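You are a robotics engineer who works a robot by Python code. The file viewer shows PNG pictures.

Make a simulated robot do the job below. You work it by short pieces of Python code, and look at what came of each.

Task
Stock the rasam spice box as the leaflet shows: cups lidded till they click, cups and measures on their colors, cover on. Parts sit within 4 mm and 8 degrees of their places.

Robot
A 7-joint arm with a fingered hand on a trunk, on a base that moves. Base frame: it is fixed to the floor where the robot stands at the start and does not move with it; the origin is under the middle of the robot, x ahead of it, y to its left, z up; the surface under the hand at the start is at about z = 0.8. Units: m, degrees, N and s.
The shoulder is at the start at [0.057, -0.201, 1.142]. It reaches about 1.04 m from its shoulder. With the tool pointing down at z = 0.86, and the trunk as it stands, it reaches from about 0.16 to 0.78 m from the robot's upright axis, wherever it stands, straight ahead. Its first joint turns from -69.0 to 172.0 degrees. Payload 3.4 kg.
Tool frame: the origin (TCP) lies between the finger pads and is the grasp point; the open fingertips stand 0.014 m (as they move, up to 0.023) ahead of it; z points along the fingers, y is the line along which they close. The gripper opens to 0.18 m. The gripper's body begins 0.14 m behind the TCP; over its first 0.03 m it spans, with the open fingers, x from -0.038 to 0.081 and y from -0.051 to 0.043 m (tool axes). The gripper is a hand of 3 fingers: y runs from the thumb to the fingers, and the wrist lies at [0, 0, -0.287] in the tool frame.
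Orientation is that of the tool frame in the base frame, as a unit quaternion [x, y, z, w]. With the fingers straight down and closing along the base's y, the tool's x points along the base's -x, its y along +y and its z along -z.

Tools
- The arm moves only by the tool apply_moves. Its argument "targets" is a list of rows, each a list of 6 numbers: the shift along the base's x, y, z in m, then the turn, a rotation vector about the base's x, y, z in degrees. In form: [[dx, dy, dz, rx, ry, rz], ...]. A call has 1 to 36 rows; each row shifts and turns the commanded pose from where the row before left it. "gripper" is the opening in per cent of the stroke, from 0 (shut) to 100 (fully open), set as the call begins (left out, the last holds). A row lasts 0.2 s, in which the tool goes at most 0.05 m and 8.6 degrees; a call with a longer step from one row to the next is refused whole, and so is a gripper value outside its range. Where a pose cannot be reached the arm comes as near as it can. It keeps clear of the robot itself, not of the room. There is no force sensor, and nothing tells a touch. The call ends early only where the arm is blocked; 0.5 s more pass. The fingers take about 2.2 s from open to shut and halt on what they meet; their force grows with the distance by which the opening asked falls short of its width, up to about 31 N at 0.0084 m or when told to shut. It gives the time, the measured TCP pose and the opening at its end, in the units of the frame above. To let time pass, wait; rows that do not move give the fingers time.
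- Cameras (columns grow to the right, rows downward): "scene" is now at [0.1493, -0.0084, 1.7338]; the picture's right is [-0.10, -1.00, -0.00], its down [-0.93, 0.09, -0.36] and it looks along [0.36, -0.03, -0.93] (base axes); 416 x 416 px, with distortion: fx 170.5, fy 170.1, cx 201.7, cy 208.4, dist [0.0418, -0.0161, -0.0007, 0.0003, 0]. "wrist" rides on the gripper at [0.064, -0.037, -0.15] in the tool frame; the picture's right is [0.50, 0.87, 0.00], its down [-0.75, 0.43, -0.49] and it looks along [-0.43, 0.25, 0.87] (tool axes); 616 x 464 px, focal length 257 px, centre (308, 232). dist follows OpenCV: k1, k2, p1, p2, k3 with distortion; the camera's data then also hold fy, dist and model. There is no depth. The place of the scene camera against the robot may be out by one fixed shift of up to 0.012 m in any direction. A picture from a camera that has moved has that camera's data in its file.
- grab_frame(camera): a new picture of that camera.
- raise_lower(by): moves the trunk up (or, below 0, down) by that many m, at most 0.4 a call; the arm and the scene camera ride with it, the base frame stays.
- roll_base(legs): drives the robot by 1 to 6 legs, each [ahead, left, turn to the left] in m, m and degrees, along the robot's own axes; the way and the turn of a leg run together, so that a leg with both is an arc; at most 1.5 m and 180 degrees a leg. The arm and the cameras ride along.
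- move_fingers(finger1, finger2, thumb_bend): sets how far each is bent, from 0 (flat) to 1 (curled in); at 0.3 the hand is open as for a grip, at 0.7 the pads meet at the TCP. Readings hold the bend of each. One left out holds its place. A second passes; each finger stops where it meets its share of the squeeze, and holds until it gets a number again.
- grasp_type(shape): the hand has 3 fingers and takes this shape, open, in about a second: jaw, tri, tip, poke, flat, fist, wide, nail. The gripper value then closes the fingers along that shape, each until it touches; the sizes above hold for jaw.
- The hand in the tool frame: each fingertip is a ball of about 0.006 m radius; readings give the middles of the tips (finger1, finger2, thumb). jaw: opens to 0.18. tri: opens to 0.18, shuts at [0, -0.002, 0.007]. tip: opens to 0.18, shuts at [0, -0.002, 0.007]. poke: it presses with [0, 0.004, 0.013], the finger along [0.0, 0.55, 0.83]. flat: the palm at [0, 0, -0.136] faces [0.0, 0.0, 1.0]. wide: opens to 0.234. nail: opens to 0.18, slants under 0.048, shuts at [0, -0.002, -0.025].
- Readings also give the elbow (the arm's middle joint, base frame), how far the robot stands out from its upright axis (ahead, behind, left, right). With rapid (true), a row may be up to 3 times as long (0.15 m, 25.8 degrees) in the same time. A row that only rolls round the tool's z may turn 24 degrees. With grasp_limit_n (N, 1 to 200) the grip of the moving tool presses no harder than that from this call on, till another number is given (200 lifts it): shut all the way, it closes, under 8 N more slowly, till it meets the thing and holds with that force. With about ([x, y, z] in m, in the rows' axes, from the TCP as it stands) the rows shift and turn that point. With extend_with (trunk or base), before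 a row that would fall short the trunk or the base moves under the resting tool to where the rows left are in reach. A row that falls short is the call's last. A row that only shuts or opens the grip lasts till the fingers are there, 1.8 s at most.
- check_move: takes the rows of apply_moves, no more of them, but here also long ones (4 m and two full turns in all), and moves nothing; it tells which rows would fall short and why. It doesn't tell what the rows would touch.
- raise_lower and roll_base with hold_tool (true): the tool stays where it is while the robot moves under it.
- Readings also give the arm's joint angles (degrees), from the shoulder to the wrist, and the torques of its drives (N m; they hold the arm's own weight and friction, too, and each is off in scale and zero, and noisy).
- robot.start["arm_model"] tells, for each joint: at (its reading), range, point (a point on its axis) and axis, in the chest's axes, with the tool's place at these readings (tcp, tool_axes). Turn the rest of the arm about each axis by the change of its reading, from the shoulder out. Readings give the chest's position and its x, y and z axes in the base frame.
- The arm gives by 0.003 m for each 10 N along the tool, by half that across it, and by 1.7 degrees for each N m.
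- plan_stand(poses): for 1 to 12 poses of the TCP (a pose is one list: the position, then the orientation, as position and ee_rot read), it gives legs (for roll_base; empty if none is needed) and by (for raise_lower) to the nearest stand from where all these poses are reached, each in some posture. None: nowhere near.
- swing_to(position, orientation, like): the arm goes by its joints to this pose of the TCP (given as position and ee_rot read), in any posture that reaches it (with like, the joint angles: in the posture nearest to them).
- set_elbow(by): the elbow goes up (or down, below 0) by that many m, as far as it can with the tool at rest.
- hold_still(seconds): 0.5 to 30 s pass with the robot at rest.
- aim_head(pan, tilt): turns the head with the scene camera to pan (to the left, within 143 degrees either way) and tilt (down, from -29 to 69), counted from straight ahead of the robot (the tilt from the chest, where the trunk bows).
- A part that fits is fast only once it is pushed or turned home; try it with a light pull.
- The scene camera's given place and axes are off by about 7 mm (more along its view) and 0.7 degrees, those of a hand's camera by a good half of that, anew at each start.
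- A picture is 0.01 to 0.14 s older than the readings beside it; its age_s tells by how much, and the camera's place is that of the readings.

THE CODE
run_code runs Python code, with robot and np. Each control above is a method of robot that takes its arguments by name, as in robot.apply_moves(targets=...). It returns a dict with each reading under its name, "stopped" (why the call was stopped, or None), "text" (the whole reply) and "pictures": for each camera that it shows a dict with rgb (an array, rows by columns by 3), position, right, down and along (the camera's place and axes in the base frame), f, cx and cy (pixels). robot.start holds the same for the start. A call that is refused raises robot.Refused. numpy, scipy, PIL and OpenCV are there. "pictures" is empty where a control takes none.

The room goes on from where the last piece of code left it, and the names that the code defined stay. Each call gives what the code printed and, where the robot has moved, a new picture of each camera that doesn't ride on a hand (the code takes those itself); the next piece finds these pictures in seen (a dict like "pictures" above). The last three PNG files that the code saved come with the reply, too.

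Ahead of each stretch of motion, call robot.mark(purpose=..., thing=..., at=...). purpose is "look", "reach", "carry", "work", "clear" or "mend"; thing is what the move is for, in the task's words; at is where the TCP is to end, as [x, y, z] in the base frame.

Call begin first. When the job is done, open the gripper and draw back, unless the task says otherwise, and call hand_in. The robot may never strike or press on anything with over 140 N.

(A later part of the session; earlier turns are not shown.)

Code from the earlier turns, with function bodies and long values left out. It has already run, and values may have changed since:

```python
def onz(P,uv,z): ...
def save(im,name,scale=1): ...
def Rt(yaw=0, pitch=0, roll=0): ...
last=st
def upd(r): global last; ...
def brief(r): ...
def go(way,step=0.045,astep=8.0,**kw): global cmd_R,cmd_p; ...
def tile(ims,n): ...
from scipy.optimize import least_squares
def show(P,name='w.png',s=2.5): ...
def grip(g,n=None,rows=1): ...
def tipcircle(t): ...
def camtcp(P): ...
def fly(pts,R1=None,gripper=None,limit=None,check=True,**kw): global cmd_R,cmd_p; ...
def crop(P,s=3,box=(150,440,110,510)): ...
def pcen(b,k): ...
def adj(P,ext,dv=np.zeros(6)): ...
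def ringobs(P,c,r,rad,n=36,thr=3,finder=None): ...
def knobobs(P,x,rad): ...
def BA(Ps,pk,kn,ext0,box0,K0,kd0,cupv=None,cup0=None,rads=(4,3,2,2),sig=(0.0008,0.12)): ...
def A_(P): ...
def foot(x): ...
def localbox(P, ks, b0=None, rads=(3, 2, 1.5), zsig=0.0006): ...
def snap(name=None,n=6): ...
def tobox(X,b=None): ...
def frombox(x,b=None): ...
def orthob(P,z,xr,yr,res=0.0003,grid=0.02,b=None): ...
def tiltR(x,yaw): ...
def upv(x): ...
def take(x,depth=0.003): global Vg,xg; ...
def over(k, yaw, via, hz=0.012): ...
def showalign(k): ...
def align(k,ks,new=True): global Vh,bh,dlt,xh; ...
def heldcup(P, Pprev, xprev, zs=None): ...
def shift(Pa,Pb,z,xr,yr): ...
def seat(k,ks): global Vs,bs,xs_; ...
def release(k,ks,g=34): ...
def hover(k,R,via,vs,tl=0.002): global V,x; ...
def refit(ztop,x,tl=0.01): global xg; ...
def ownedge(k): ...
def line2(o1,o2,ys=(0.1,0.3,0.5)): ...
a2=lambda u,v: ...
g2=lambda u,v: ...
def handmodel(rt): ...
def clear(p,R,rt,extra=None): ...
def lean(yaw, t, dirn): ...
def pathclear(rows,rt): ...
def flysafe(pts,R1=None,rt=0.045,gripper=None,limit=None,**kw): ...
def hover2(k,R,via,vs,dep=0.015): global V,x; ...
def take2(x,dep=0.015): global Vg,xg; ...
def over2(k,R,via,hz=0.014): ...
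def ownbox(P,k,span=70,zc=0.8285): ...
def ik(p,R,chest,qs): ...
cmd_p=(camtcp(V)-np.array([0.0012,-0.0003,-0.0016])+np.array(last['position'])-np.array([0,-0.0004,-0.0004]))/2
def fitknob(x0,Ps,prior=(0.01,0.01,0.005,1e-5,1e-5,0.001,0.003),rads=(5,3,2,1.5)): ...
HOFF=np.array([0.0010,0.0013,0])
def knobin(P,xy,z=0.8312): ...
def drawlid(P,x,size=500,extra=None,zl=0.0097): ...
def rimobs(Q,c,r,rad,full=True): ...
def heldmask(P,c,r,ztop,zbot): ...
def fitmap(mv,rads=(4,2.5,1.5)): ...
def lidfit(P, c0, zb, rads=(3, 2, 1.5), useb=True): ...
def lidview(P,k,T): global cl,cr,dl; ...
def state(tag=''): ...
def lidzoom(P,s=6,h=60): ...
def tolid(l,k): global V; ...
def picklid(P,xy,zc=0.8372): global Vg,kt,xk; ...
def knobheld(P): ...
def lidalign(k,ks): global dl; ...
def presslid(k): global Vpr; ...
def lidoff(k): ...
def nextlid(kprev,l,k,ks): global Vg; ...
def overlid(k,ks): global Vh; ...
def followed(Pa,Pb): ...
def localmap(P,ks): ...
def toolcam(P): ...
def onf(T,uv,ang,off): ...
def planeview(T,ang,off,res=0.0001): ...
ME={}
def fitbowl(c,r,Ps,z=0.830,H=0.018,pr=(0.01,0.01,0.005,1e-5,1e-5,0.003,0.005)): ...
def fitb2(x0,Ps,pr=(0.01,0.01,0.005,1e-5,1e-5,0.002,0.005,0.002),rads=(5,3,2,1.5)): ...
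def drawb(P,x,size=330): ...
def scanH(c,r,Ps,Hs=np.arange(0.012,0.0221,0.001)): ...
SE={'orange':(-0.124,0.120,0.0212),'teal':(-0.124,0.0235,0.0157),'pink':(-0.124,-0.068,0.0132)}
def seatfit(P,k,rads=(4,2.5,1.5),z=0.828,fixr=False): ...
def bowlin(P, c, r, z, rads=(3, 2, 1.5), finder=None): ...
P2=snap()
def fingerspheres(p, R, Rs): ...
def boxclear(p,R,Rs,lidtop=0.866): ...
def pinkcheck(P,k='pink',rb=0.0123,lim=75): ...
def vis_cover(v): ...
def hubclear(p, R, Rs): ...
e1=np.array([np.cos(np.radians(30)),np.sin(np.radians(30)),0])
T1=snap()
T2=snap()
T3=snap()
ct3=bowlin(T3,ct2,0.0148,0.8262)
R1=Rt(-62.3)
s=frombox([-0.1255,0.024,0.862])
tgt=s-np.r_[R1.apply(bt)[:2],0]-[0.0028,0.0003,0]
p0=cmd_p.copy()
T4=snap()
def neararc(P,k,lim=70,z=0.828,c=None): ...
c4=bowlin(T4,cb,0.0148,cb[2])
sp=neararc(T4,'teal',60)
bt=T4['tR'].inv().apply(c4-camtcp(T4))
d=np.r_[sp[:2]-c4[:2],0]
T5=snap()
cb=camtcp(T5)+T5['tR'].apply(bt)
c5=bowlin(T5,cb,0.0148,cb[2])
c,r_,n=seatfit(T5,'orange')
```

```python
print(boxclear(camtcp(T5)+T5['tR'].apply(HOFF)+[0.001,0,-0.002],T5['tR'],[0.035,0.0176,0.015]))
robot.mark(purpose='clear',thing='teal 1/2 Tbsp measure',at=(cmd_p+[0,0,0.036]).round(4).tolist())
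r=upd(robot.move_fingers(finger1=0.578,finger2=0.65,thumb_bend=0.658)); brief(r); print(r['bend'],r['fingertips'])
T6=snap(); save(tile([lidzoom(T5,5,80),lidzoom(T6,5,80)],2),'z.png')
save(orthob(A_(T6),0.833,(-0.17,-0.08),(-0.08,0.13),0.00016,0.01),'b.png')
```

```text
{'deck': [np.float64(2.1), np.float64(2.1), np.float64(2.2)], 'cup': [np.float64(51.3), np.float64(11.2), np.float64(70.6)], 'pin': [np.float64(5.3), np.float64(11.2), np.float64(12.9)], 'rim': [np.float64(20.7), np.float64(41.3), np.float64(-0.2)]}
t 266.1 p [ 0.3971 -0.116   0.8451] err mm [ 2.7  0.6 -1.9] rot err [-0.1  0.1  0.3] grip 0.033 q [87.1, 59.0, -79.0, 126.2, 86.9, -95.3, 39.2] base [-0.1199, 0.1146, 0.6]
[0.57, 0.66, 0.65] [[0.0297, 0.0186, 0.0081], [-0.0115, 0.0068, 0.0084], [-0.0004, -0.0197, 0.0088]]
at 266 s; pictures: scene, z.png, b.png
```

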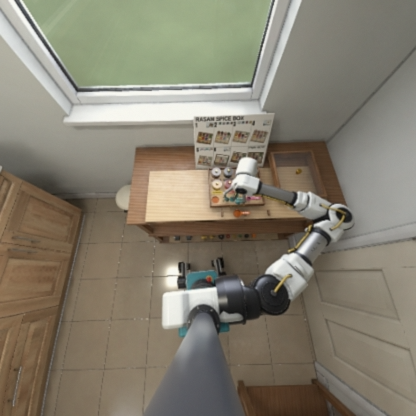

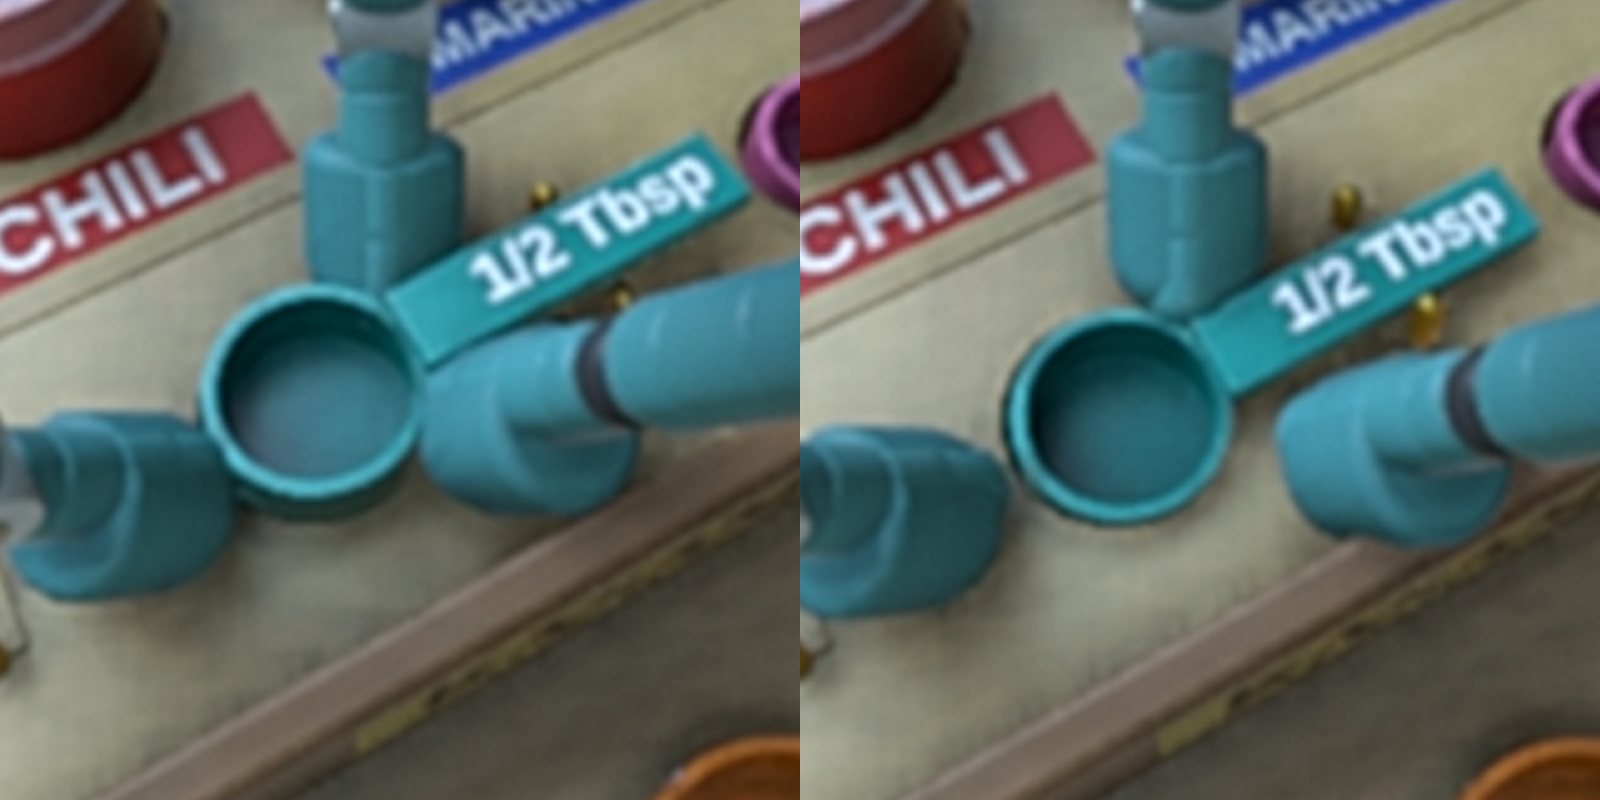

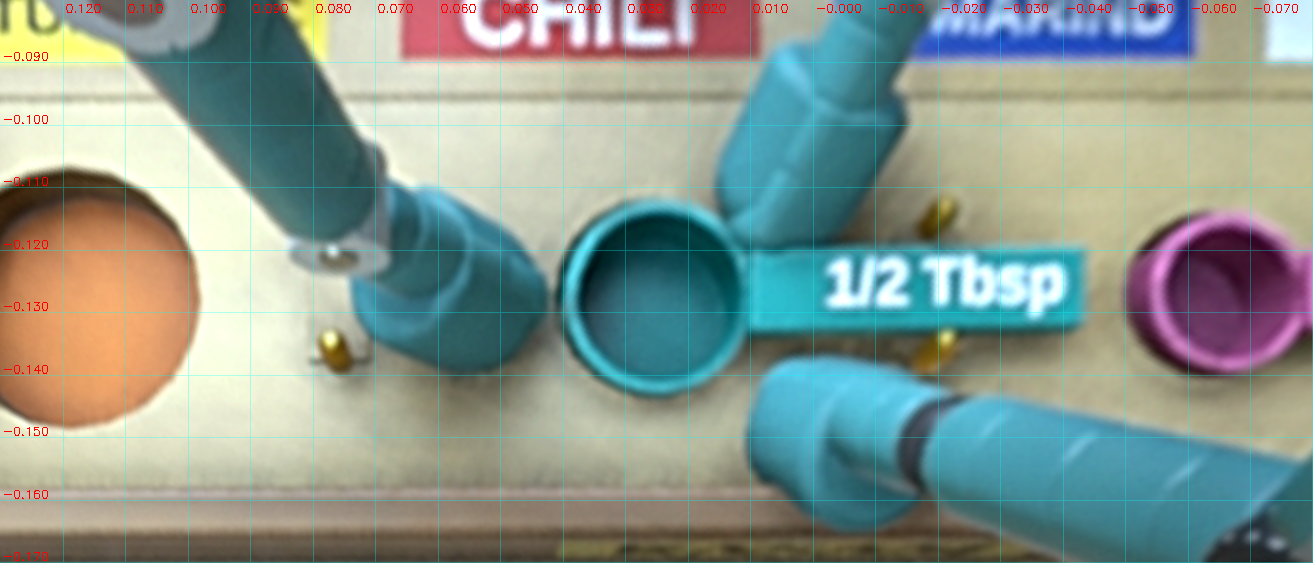

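```python
for z in (0.8232,0.8247,0.8262):
    print(z)
    for P in (T1,T2,T4,T6,P2): co=bowlin(P,frombox([-0.2105,0.002,0])[:2],0.0209,z)
for P in (T5,T6):
    c,r_,n=seatfit(P,'orange'); print(tobox(c),r_,n)
R=Rt(-62.5); off=R.apply(e1)*-0.020
print(hubclear(frombox([-0.2105,0.002,0.8303])+off,R,[0.018]*3))
for Rs in ([0.007,0.0125,0.0125],[0.0165]*3): print('   place',boxclear(frombox([-0.1245,0.12,0.8434])+off,R,Rs))
```

```text
0.8232
rim ridge centre [ 0.3159 -0.1184  0.8232] box [-0.2098  0.0056] r 0.0202 n 39 res 0.13
rim ridge centre [ 0.3157 -0.119   0.8232] box [-0.21    0.0051] r 0.0203 n 41 res 0.09
rim ridge centre [ 0.3159 -0.1209  0.8232] box [-0.2097  0.0031] r 0.02 n 44 res 0.1
rim ridge centre [ 0.3157 -0.121   0.8232] box [-0.2099  0.0031] r 0.0199 n 44 res 0.08
rim ridge centre [ 0.3152 -0.1223  0.8232] box [-0.2103  0.0018] r 0.0201 n 46 res 0.12
0.8247
rim ridge centre [ 0.3154 -0.1192  0.8247] box [-0.2103  0.0048] r 0.0201 n 39 res 0.1
rim ridge centre [ 0.315  -0.1199  0.8247] box [-0.2107  0.0041] r 0.0201 n 41 res 0.09
rim ridge centre [ 0.3161 -0.1206  0.8247] box [-0.2095  0.0035] r 0.0199 n 44 res 0.13
rim ridge centre [ 0.3159 -0.1205  0.8247] box [-0.2098  0.0035] r 0.0197 n 44 res 0.05
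rim ridge centre [ 0.3144 -0.1209  0.8247] box [-0.2111  0.003 ] r 0.0199 n 46 res 0.1
0.8262
rim ridge centre [ 0.3148 -0.12    0.8262] box [-0.2108  0.004 ] r 0.0199 n 40 res 0.09
rim ridge centre [ 0.3143 -0.1209  0.8262] box [-0.2113  0.0031] r 0.0199 n 41 res 0.1
rim ridge centre [ 0.3163 -0.1202  0.8262] box [-0.2093  0.0039] r 0.0197 n 44 res 0.1
rim ridge centre [ 0.316  -0.1201  0.8262] box [-0.2096  0.0039] r 0.0196 n 44 res 0.07
rim ridge centre [ 0.3137 -0.1196  0.8262] box [-0.212   0.0043] r 0.0197 n 45 res 0.12
[-0.1254  0.1209  0.828 ] 0.02148986853896192 48
[-0.1258  0.121   0.828 ] 0.02135309933289892 48
(array([35. ,  2.6, 54.8]), array([233. , 166.2, 205.2]))
   place {'deck': [np.float64(2.4), np.float64(2.4), np.float64(2.4)], 'cup': [np.float64(46.2), np.float64(18.1), np.float64(62.1)], 'pin': [np.float64(25.2), np.float64(3.7), np.float64(3.5)], 'rim': [np.float64(15.5), np.float64(39.6), np.float64(3.8)]}
   place {'deck': [np.float64(2.4), np.float64(2.4), np.float64(2.4)], 'cup': [np.float64(47.4), np.float64(16.6), np.float64(65.9)], 'pin': [np.float64(34.3), np.float64(3.3), np.float64(3.2)], 'rim': [np.float64(7.1), np.float64(43.1), np.float64(1.0)]}
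at 266 s; pictures: none, as the robot has not moved
```

```python
R1=Rt(-62.7); cO=frombox([-0.2103,0.004,0.8255]); tgt=cO-R1.apply(e1)*0.020-R1.apply(HOFF)-[0.002,0.0005,0]; tgt[2]=0.86
p0=cmd_p.copy()
robot.mark(purpose='reach',thing='orange 1 Tbsp measure',at=[*tgt[:2].round(4).tolist(),0.8315])
fly([p0+[0,0,0.036],np.r_[tgt[:2],0.883],tgt],R1,v0=0.008,v1=0.01,rad=0.02,rwin=(0.3,0.85))
O1=snap(); show(O1,s=2); print(last['fingertips'])
co=bowlin(O1,cO,0.0209,0.8255); print(O1['tR'].inv().apply(co-camtcp(O1))-HOFF, 0.02*e1)
save(orthob(A_(O1),0.825,(-0.25,-0.09),(-0.09,0.14),0.00018,0.01),'a.png')
```

```text
t 268.1 p [ 0.313  -0.141   0.8581] err mm [ 1.3  1.  -1.9] rot err [0.1 0.1 0.3] grip 0.0322 q [87.4, 70.3, -77.9, 140.7, 90.0, -94.7, 43.1] base [-0.12, 0.1146, 0.6]
[[0.0311, 0.0174, 0.0073], [-0.0149, 0.0091, 0.0083], [-0.0004, -0.0184, 0.007]]
rim ridge centre [ 0.3157 -0.121   0.8255] box [-0.2099  0.0031] r 0.0199 n 39 res 0.18
[0.0165 0.0087 0.0321] [0.0173 0.01   0.    ]
at 268 s; pictures: scene, w.png, a.png
```

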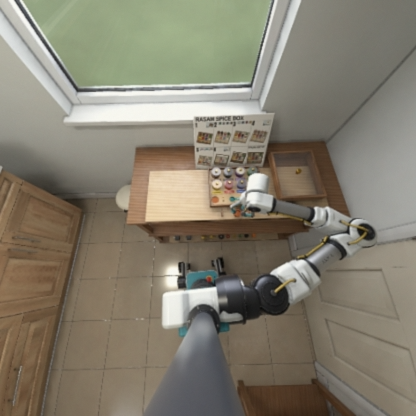

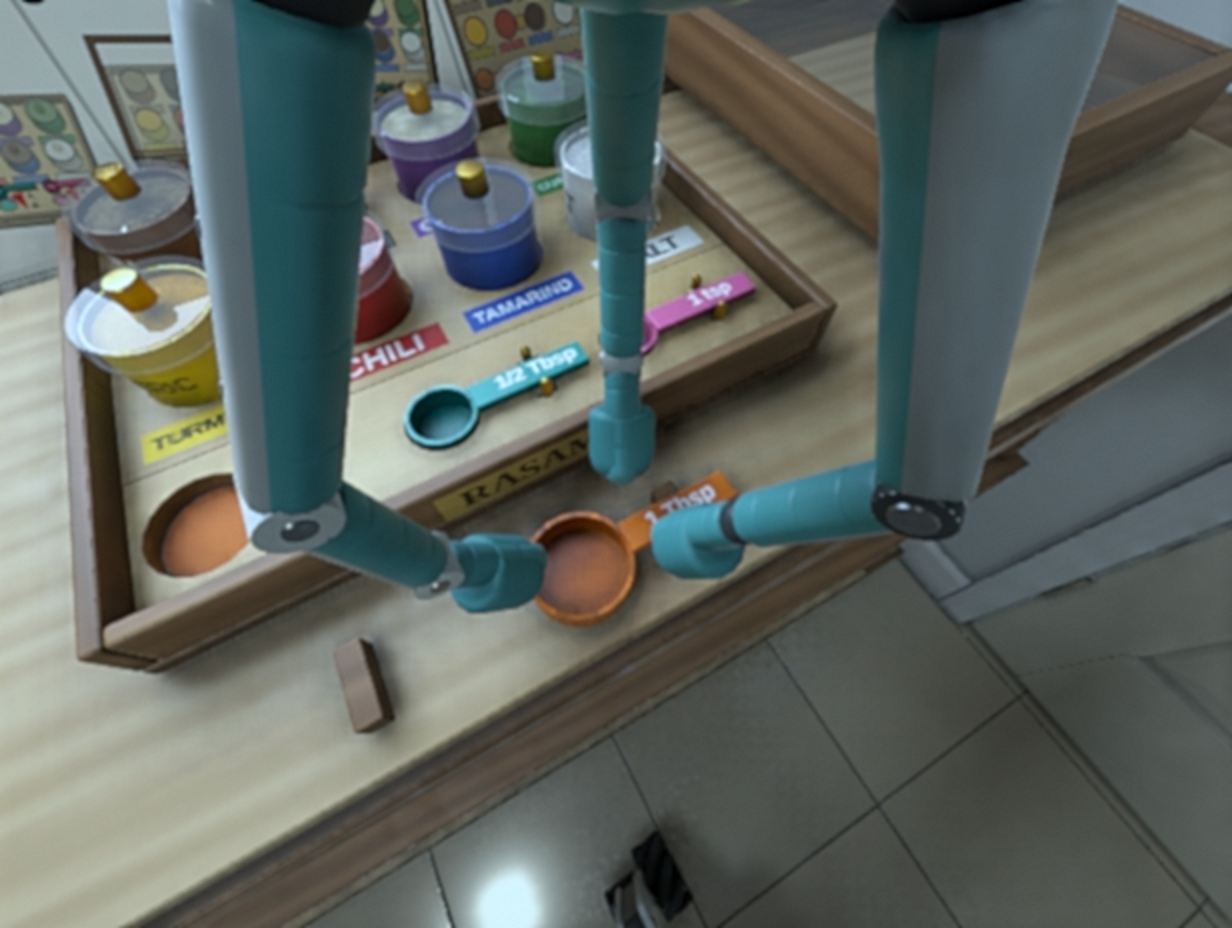

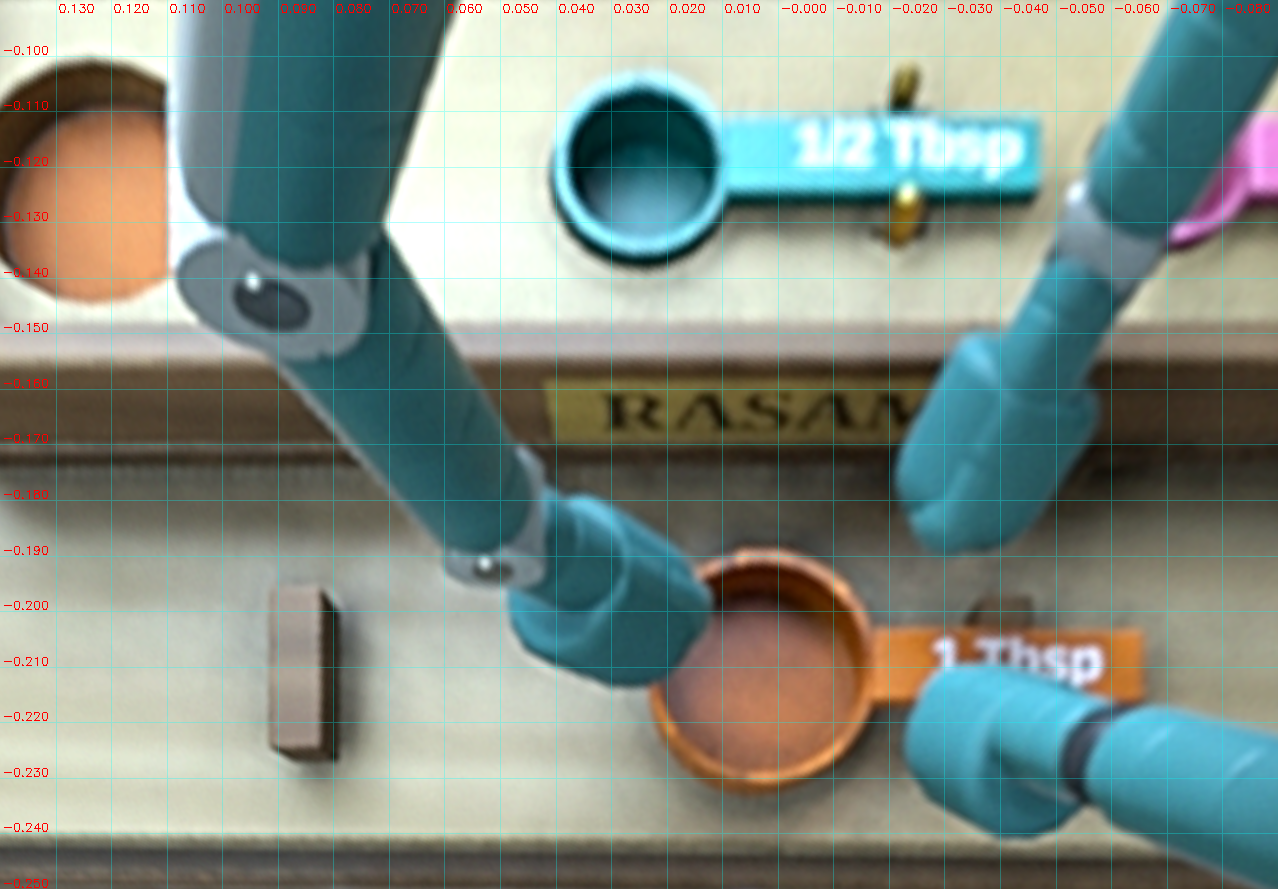

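```python
d=O1['tR'].apply([-0.0006,-0.0007,0]); d[2]=0
go([(cmd_p+d+[0,0,-0.004],None),(cmd_p+d+[0,0,-0.010],None),(cmd_p+d+[0,0,-0.017],None),(cmd_p+d+[0,0,-0.024],None),(cmd_p+d+[0,0,-0.0285],None)],gripper=15)
print(last['bend'],last['fingertips'])
O2=snap(); save(tile([lidzoom(O1,5,80),lidzoom(O2,5,80)],2),'z.png')
co2=bowlin(O2,co,0.0209,0.8255); print(O2['tR'].inv().apply(co2-camtcp(O2))-HOFF)
```

```text
t 269.6 p [ 0.3127 -0.1428  0.8308] err mm [ 1.3  0.  -0.7] rot err [-0.1  0.1  0.3] grip 0.0272 q [83.9, 70.4, -79.9, 140.6, 85.2, -92.2, 42.7] base [-0.1199, 0.1146, 0.6]
[0.64, 0.64, 0.64] [[0.0163, 0.0097, 0.0066], [-0.017, 0.0104, 0.0079], [-0.0002, -0.0204, 0.0066]]
rim ridge centre [ 0.3153 -0.1219  0.8255] box [-0.2102  0.0021] r 0.0197 n 33 res 0.11
[0.0181 0.0091 0.003 ]
at 270 s; pictures: scene, z.png
```

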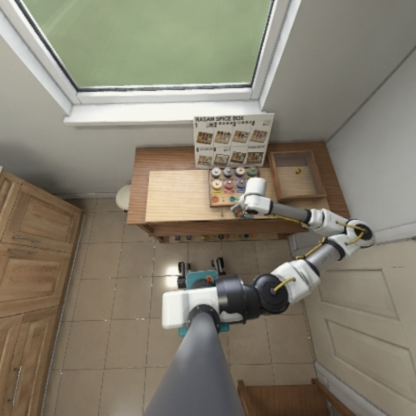

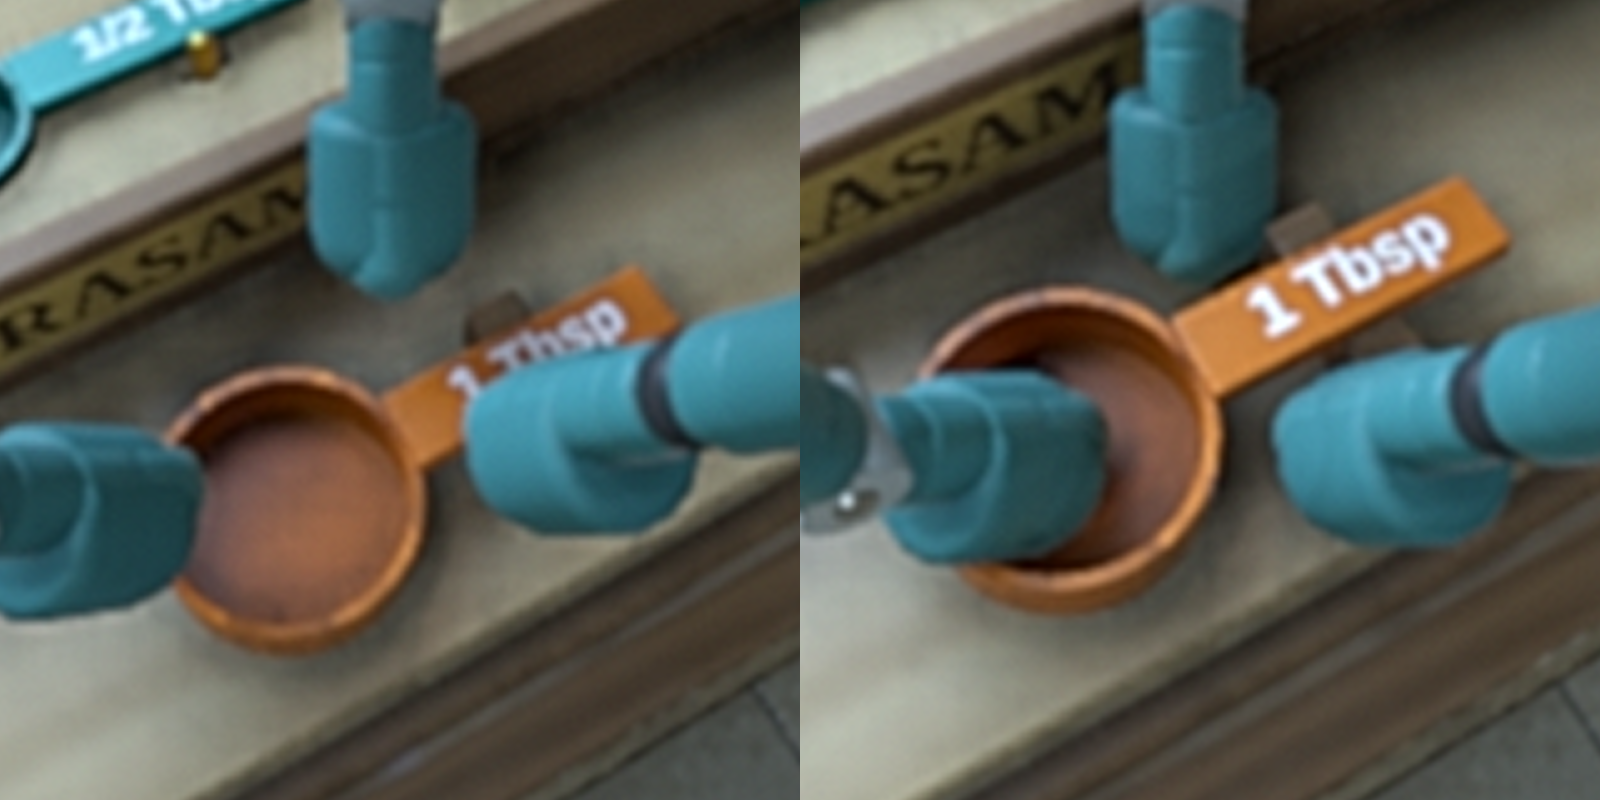

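```python
r=grip(0,8); print(r['bend'])
O3=snap(); save(tile([lidzoom(O2,5,80),lidzoom(O3,5,80)],2),'z.png')
co3=bowlin(O3,co2,0.0209,0.8255); print(O3['tR'].inv().apply(co3-camtcp(O3))-HOFF)
save(np.hstack([orthob(A_(P),0.825,(-0.25,-0.17),(-0.075,0.035),0.00015,0.01) for P in (O2,O3)]),'a.png')
```

```text
t 270.9 p [ 0.3127 -0.1428  0.8307] err mm [ 1.3  0.  -0.8] rot err [0.1 0.1 0.3] grip 0.0101 q [83.9, 70.5, -79.9, 140.5, 85.3, -92.2, 42.6] base [-0.1199, 0.1146, 0.6]
tips [[0.0043, 0.002, 0.0063], [-0.0117, 0.0069, 0.0075], [0.0, -0.013, 0.0073]]
[0.7, 0.67, 0.67]
rim ridge centre [ 0.3158 -0.125   0.8255] box [-0.2096 -0.001 ] r 0.0199 n 35 res 0.14
[0.015  0.0078 0.003 ]
at 271 s; pictures: scene, z.png, a.png
```

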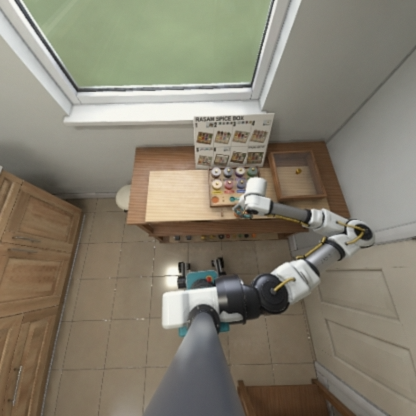

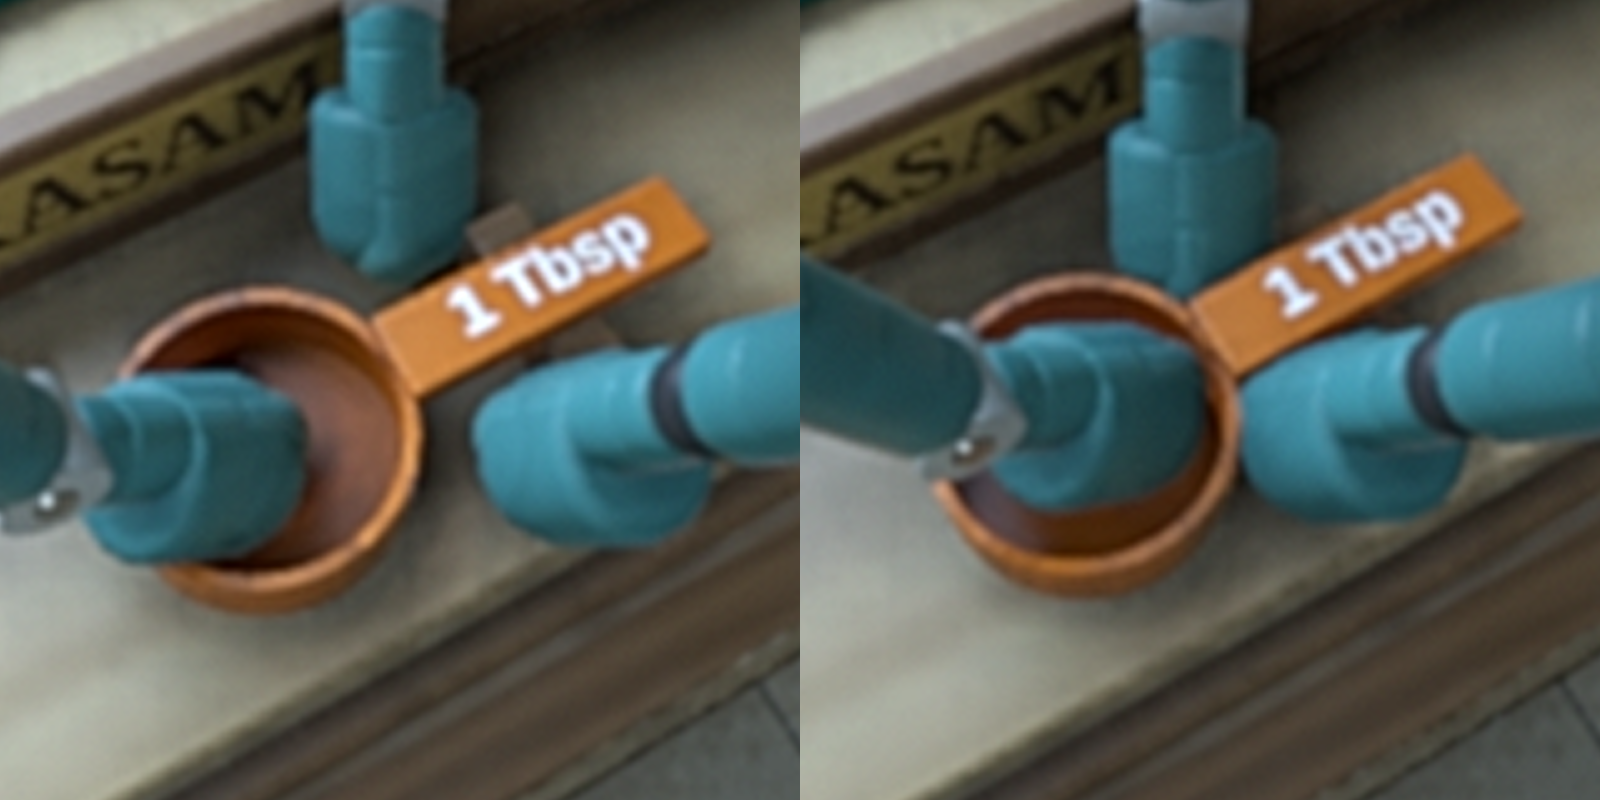

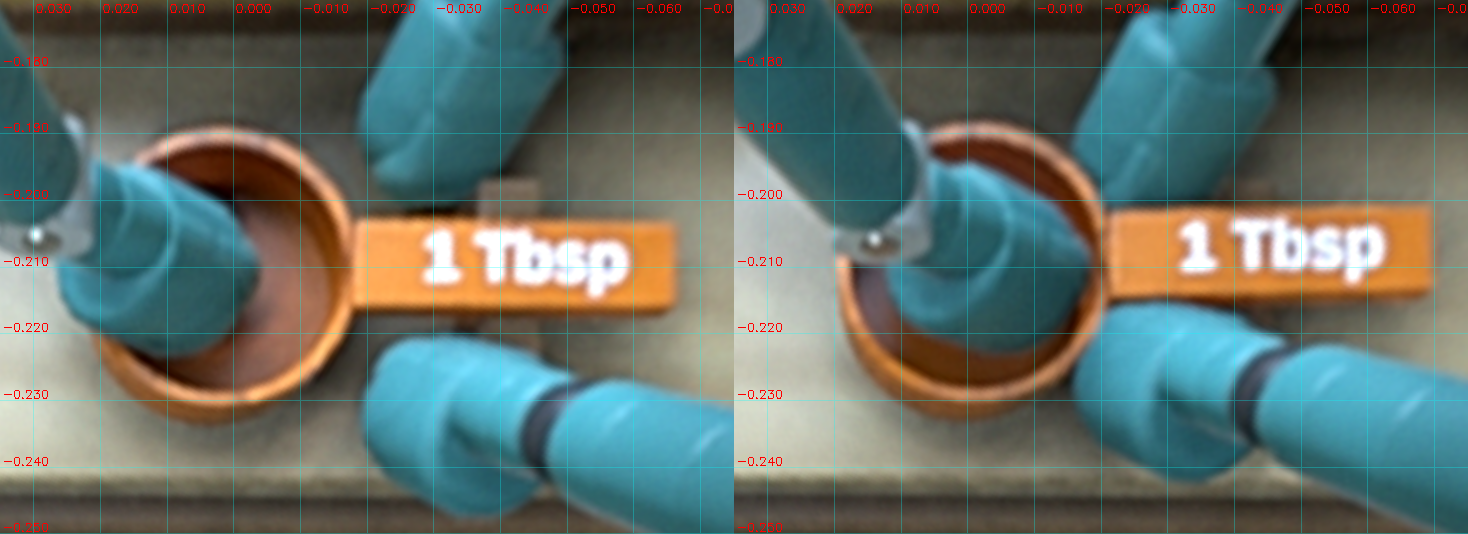

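```python
bt=O3['tR'].inv().apply(co3-camtcp(O3)); R1=Rt(-63.5)
s=frombox([-0.1252,0.121,0.862]); tgt=s-np.r_[R1.apply(bt)[:2],0]-[0.0025,0.0003,0]
robot.mark(purpose='carry',thing='orange 1 Tbsp measure',at=[*tgt[:2].round(4).tolist(),0.845])
go([(cmd_p+[0,0,0.005],None),(cmd_p+[0,0,0.013],None),(cmd_p+[0,0,0.021],None)])
O4=snap(); save(tile([lidzoom(O3,5,80),lidzoom(O4,5,80)],2),'z.png'); print(last['fingertips'])
```

```text
t 272.1 p [ 0.314  -0.1427  0.85  ] err mm [ 2.6  0.1 -2.5] rot err [0.1 0.1 0.3] grip 0.0116 q [85.9, 70.4, -77.8, 140.7, 88.7, -94.2, 42.9] base [-0.1199, 0.1146, 0.6]
[[0.0027, 0.0015, 0.0057], [-0.0114, 0.0061, 0.0074], [0.0001, -0.0109, 0.0062]]
at 272 s; pictures: scene, z.png
```

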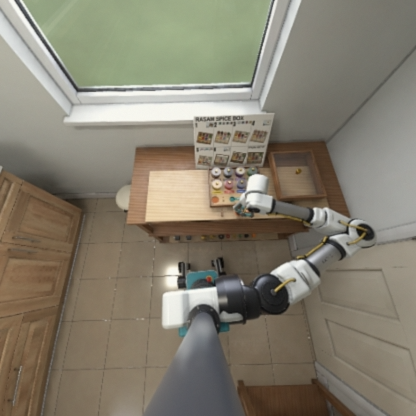

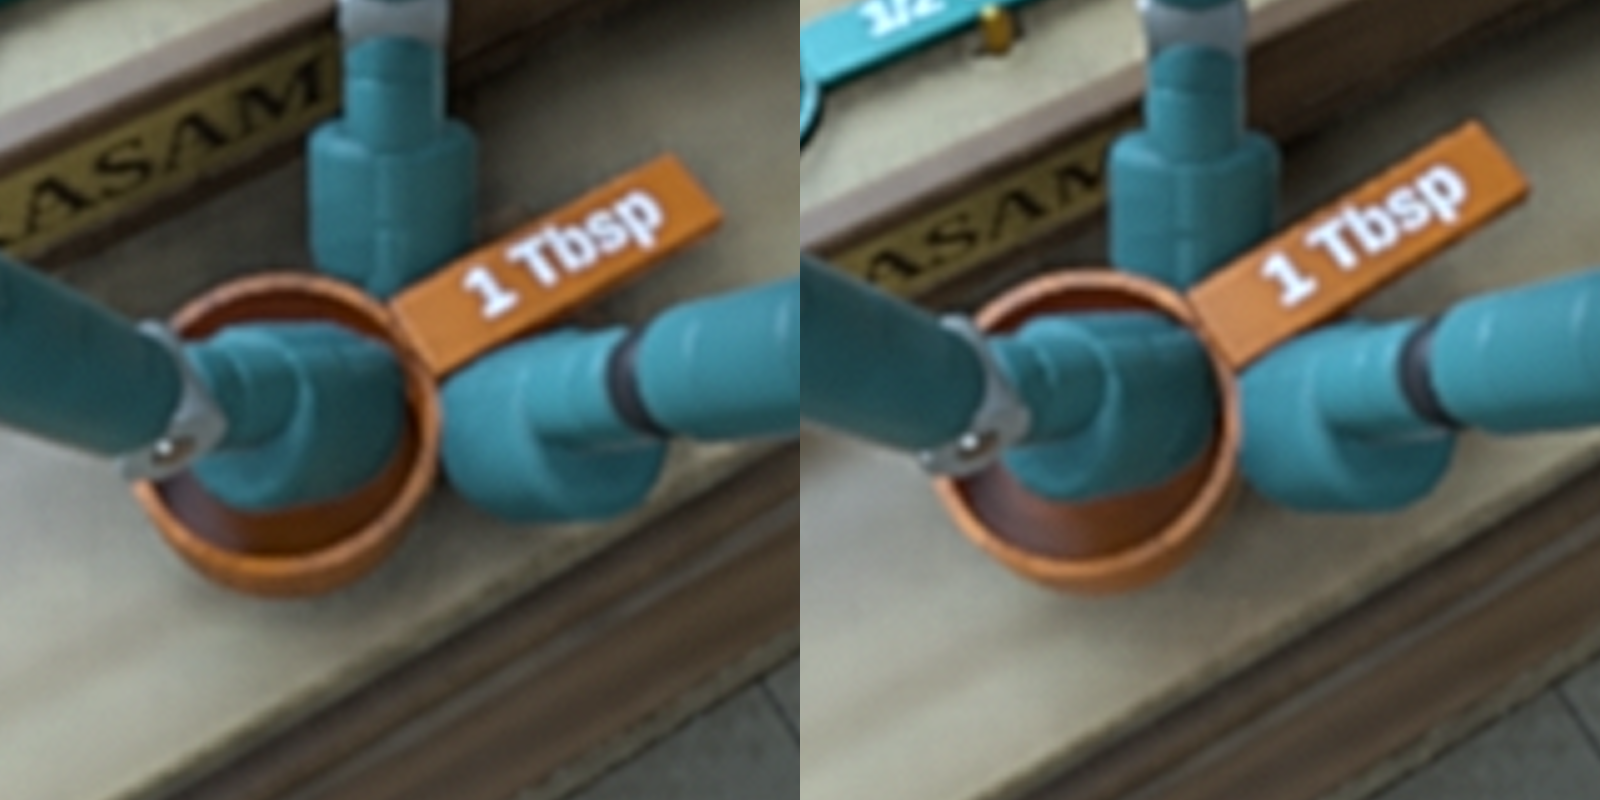

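```python
z3=camtcp(O3)[2]-0.0035; z4=camtcp(O4)[2]-0.0035
save(np.vstack([orthob(A_(P),z,(-0.235,-0.18),(-0.08,0.03),0.0001,0.01) for P,z in ((O3,z3),(O4,z4))]),'a.png')
print(tobox(camtcp(O3)),tobox(camtcp(O4)),tobox(A_(O4)['position']))
cb=camtcp(O4)+O4['tR'].apply(bt); co4=bowlin(O4,cb,0.0209,cb[2]); print(O4['tR'].inv().apply(co4-camtcp(O4))-HOFF)
```

```text
[-0.2092 -0.0194  0.8285] [-0.2095 -0.0182  0.8492] [-0.2714  0.0198  1.0021]
rim ridge centre [ 0.3156 -0.1239  0.8462] box [-0.2098  0.0001] r 0.0201 n 32 res 0.18
[0.015  0.0078 0.003 ]
at 272 s; pictures: a.png
```

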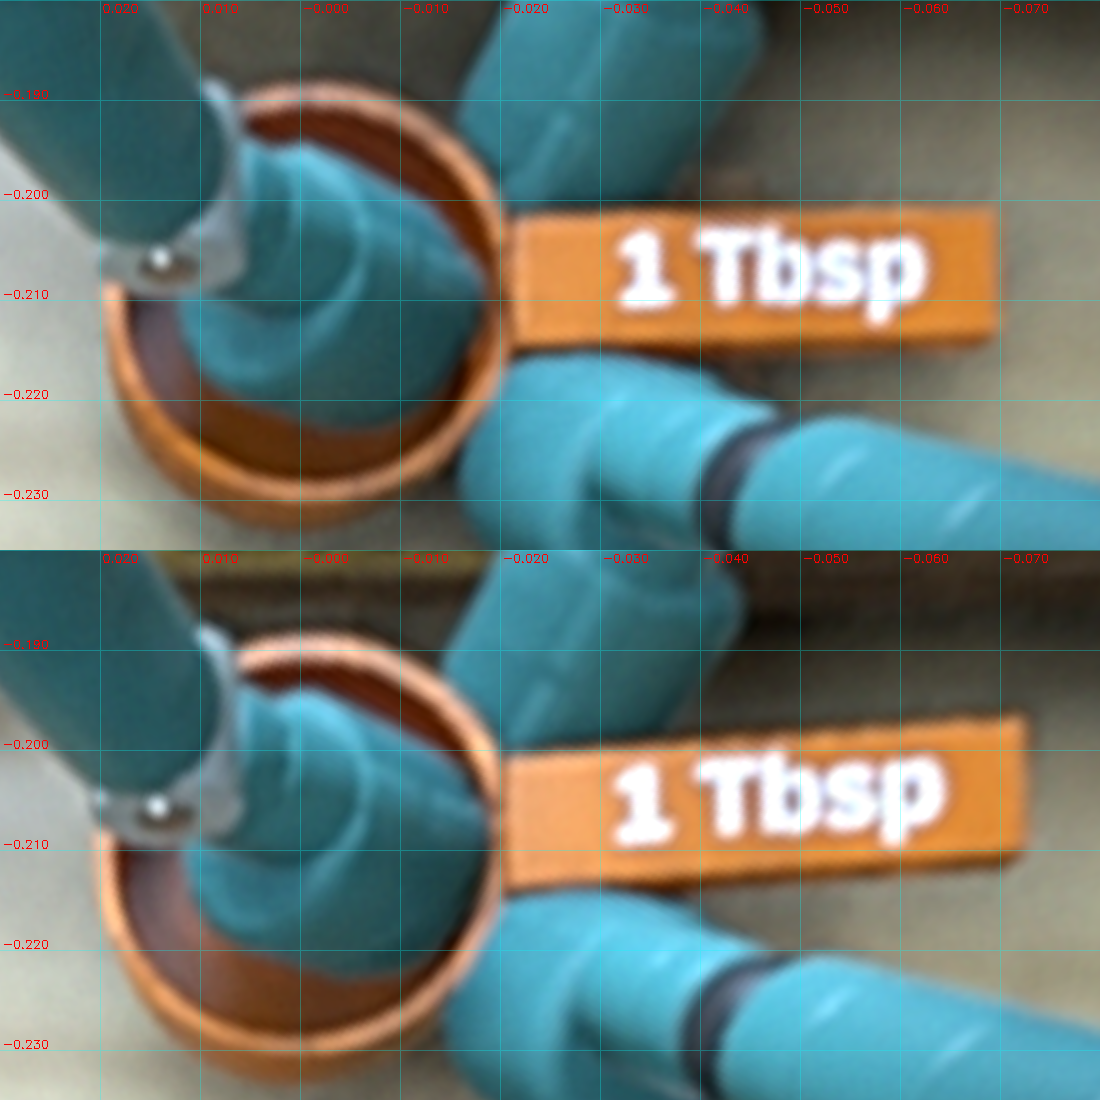

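```python
bt=O4['tR'].inv().apply(co4-[0,0,0.0013]+[-0.0005,0,0]-camtcp(O4)); R1=Rt(-64.5,0,5)
s=frombox([-0.1252,0.121,0.862]); tgt=s-np.r_[R1.apply(bt)[:2],0]-[0.0025,0.0003,0]
print(boxclear(np.r_[tgt[:2]+[0.0025,0.0003],0.844]+R1.apply(HOFF),R1,[0.017]*3))
p0=cmd_p.copy()
fly([np.r_[p0[:2],0.89],np.r_[tgt[:2],0.89],tgt],R1,v0=0.01,v1=0.008,rad=0.025,rwin=(0.25,0.8))
print(last['bend'],last['fingertips'])
O5=snap(); show(O5,s=2); save(tile([lidzoom(O4,5,80),lidzoom(O5,5,80)],2),'z.png')
```

```text
{'deck': [np.float64(4.6), np.float64(2.3), np.float64(2.5)], 'cup': [np.float64(47.5), np.float64(15.6), np.float64(66.0)], 'pin': [np.float64(39.2), np.float64(6.0), np.float64(7.5)], 'rim': [np.float64(6.5), np.float64(43.1), np.float64(-0.1)]}
t 274.3 p [ 0.4038 -0.0269  0.8598] err mm [ 0.5 -0.2 -2.2] rot err [-0.1  0.3  0. ] grip 0.0109 q [87.9, 50.0, -77.8, 124.5, 89.3, -93.0, 48.9] base [-0.1199, 0.1145, 0.6]
[0.71, 0.68, 0.67] [[0.0027, 0.0015, 0.0057], [-0.0114, 0.0061, 0.0074], [0.0001, -0.0109, 0.0062]]
at 274 s; pictures: scene, w.png, z.png
```

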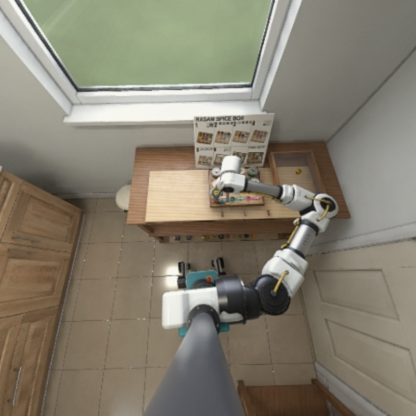

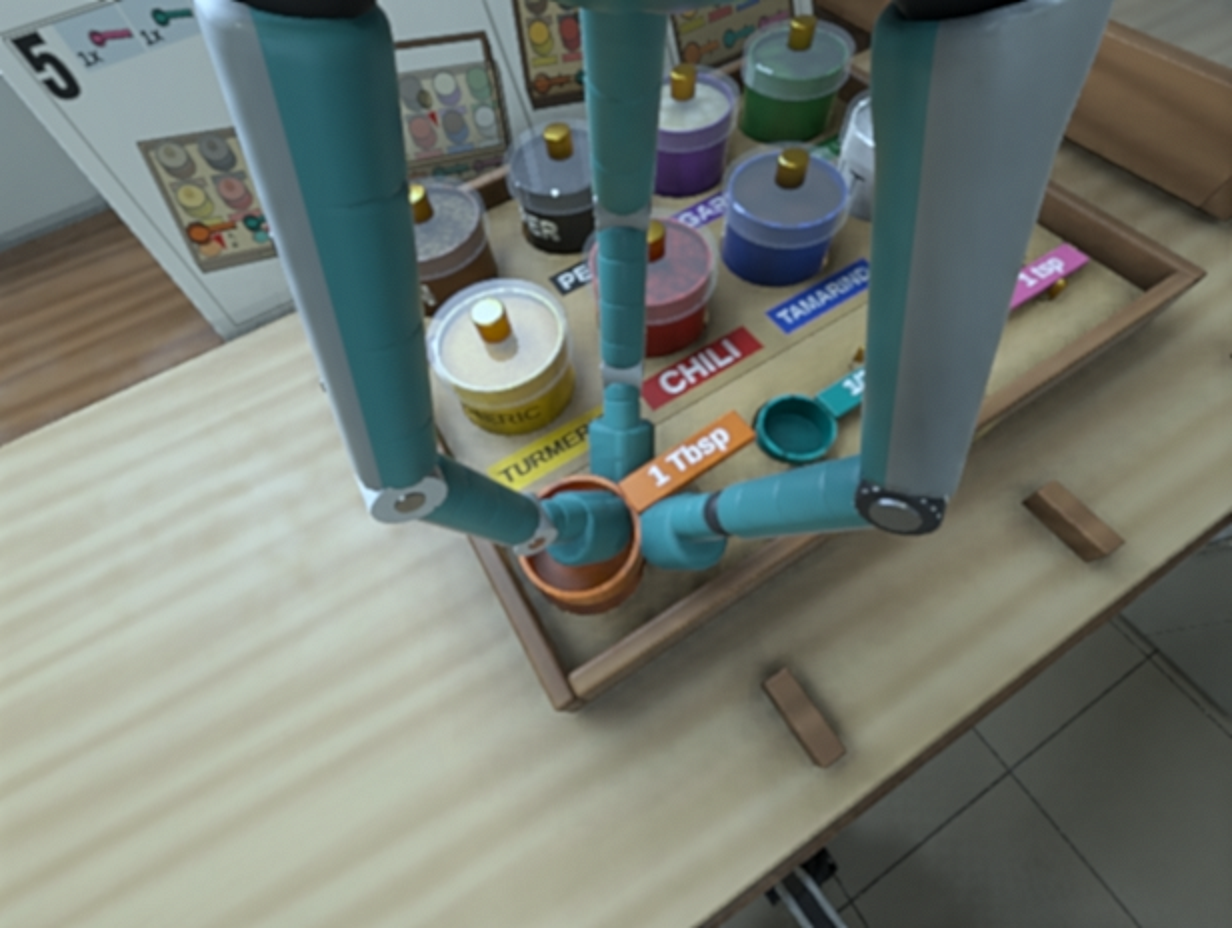

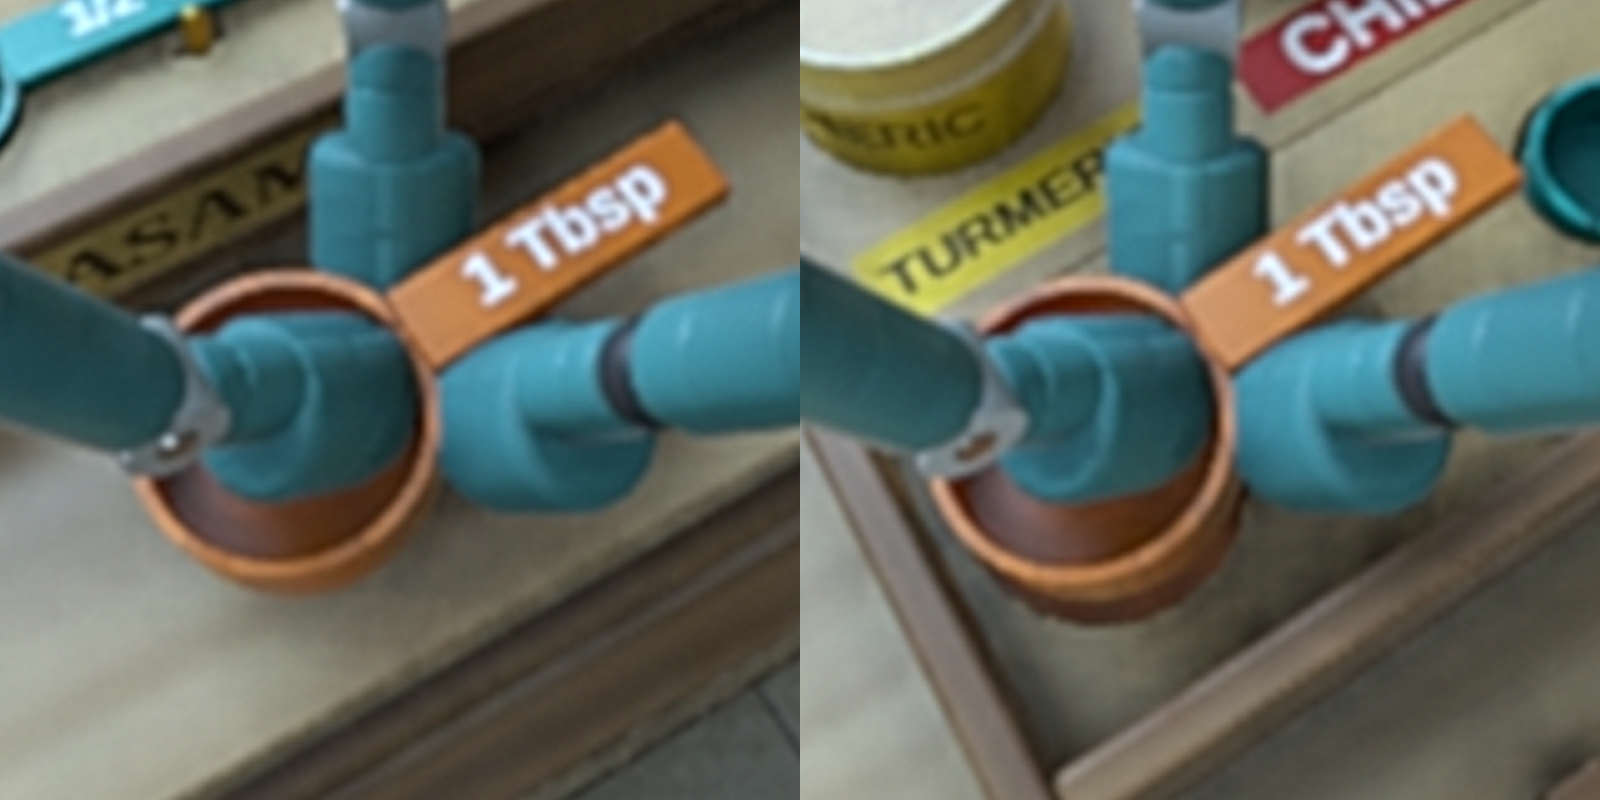

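```python
cb=camtcp(O5)+O5['tR'].apply(bt); c5=bowlin(O5,cb,0.0209,cb[2]); print(O5['tR'].inv().apply(c5-camtcp(O5)),bt)
sp=neararc(O5,'orange',55,c=frombox([-0.125,0.121,0.828])); ctl=bowlin(O5,frombox([-0.1255,0.024,0]),0.0148,0.8335)
save(np.vstack([orthob(A_(O5),z,(-0.165,-0.09),(0.0,0.16),0.00013,0.01) for z in (c5[2]-0.0003,0.828)]),'b.png'); print(tobox(A_(O5)['position']),camtcp(O5))
```

```text
rim ridge centre [ 0.4064 -0.0069  0.8551] box [-0.1255  0.1218] r 0.0201 n 34 res 0.13
[0.0163 0.0095 0.0043] [0.0162 0.0086 0.0043]
orange seat [ 0.4062 -0.007   0.828 ] [-0.1257  0.1217  0.828 ] 28 [-0.   0.1  0.1 -0.2  0.1 -0.2  0.2  0.1 -0.2 -0.2  0.   0.3  0.1 -0.1 -0.1 -0.  -0.  -0.2 -0.1 -0.1  0.1  0.2  0.1  0.1  0.3 -0.1 -0.  -0.2]
rim ridge centre [ 0.4001 -0.1039  0.8335] box [-0.1265  0.0246] r 0.0142 n 16 res 0.14
[-0.1853  0.1298  1.0141] [ 0.4048 -0.026   0.8578]
at 274 s; pictures: b.png
```

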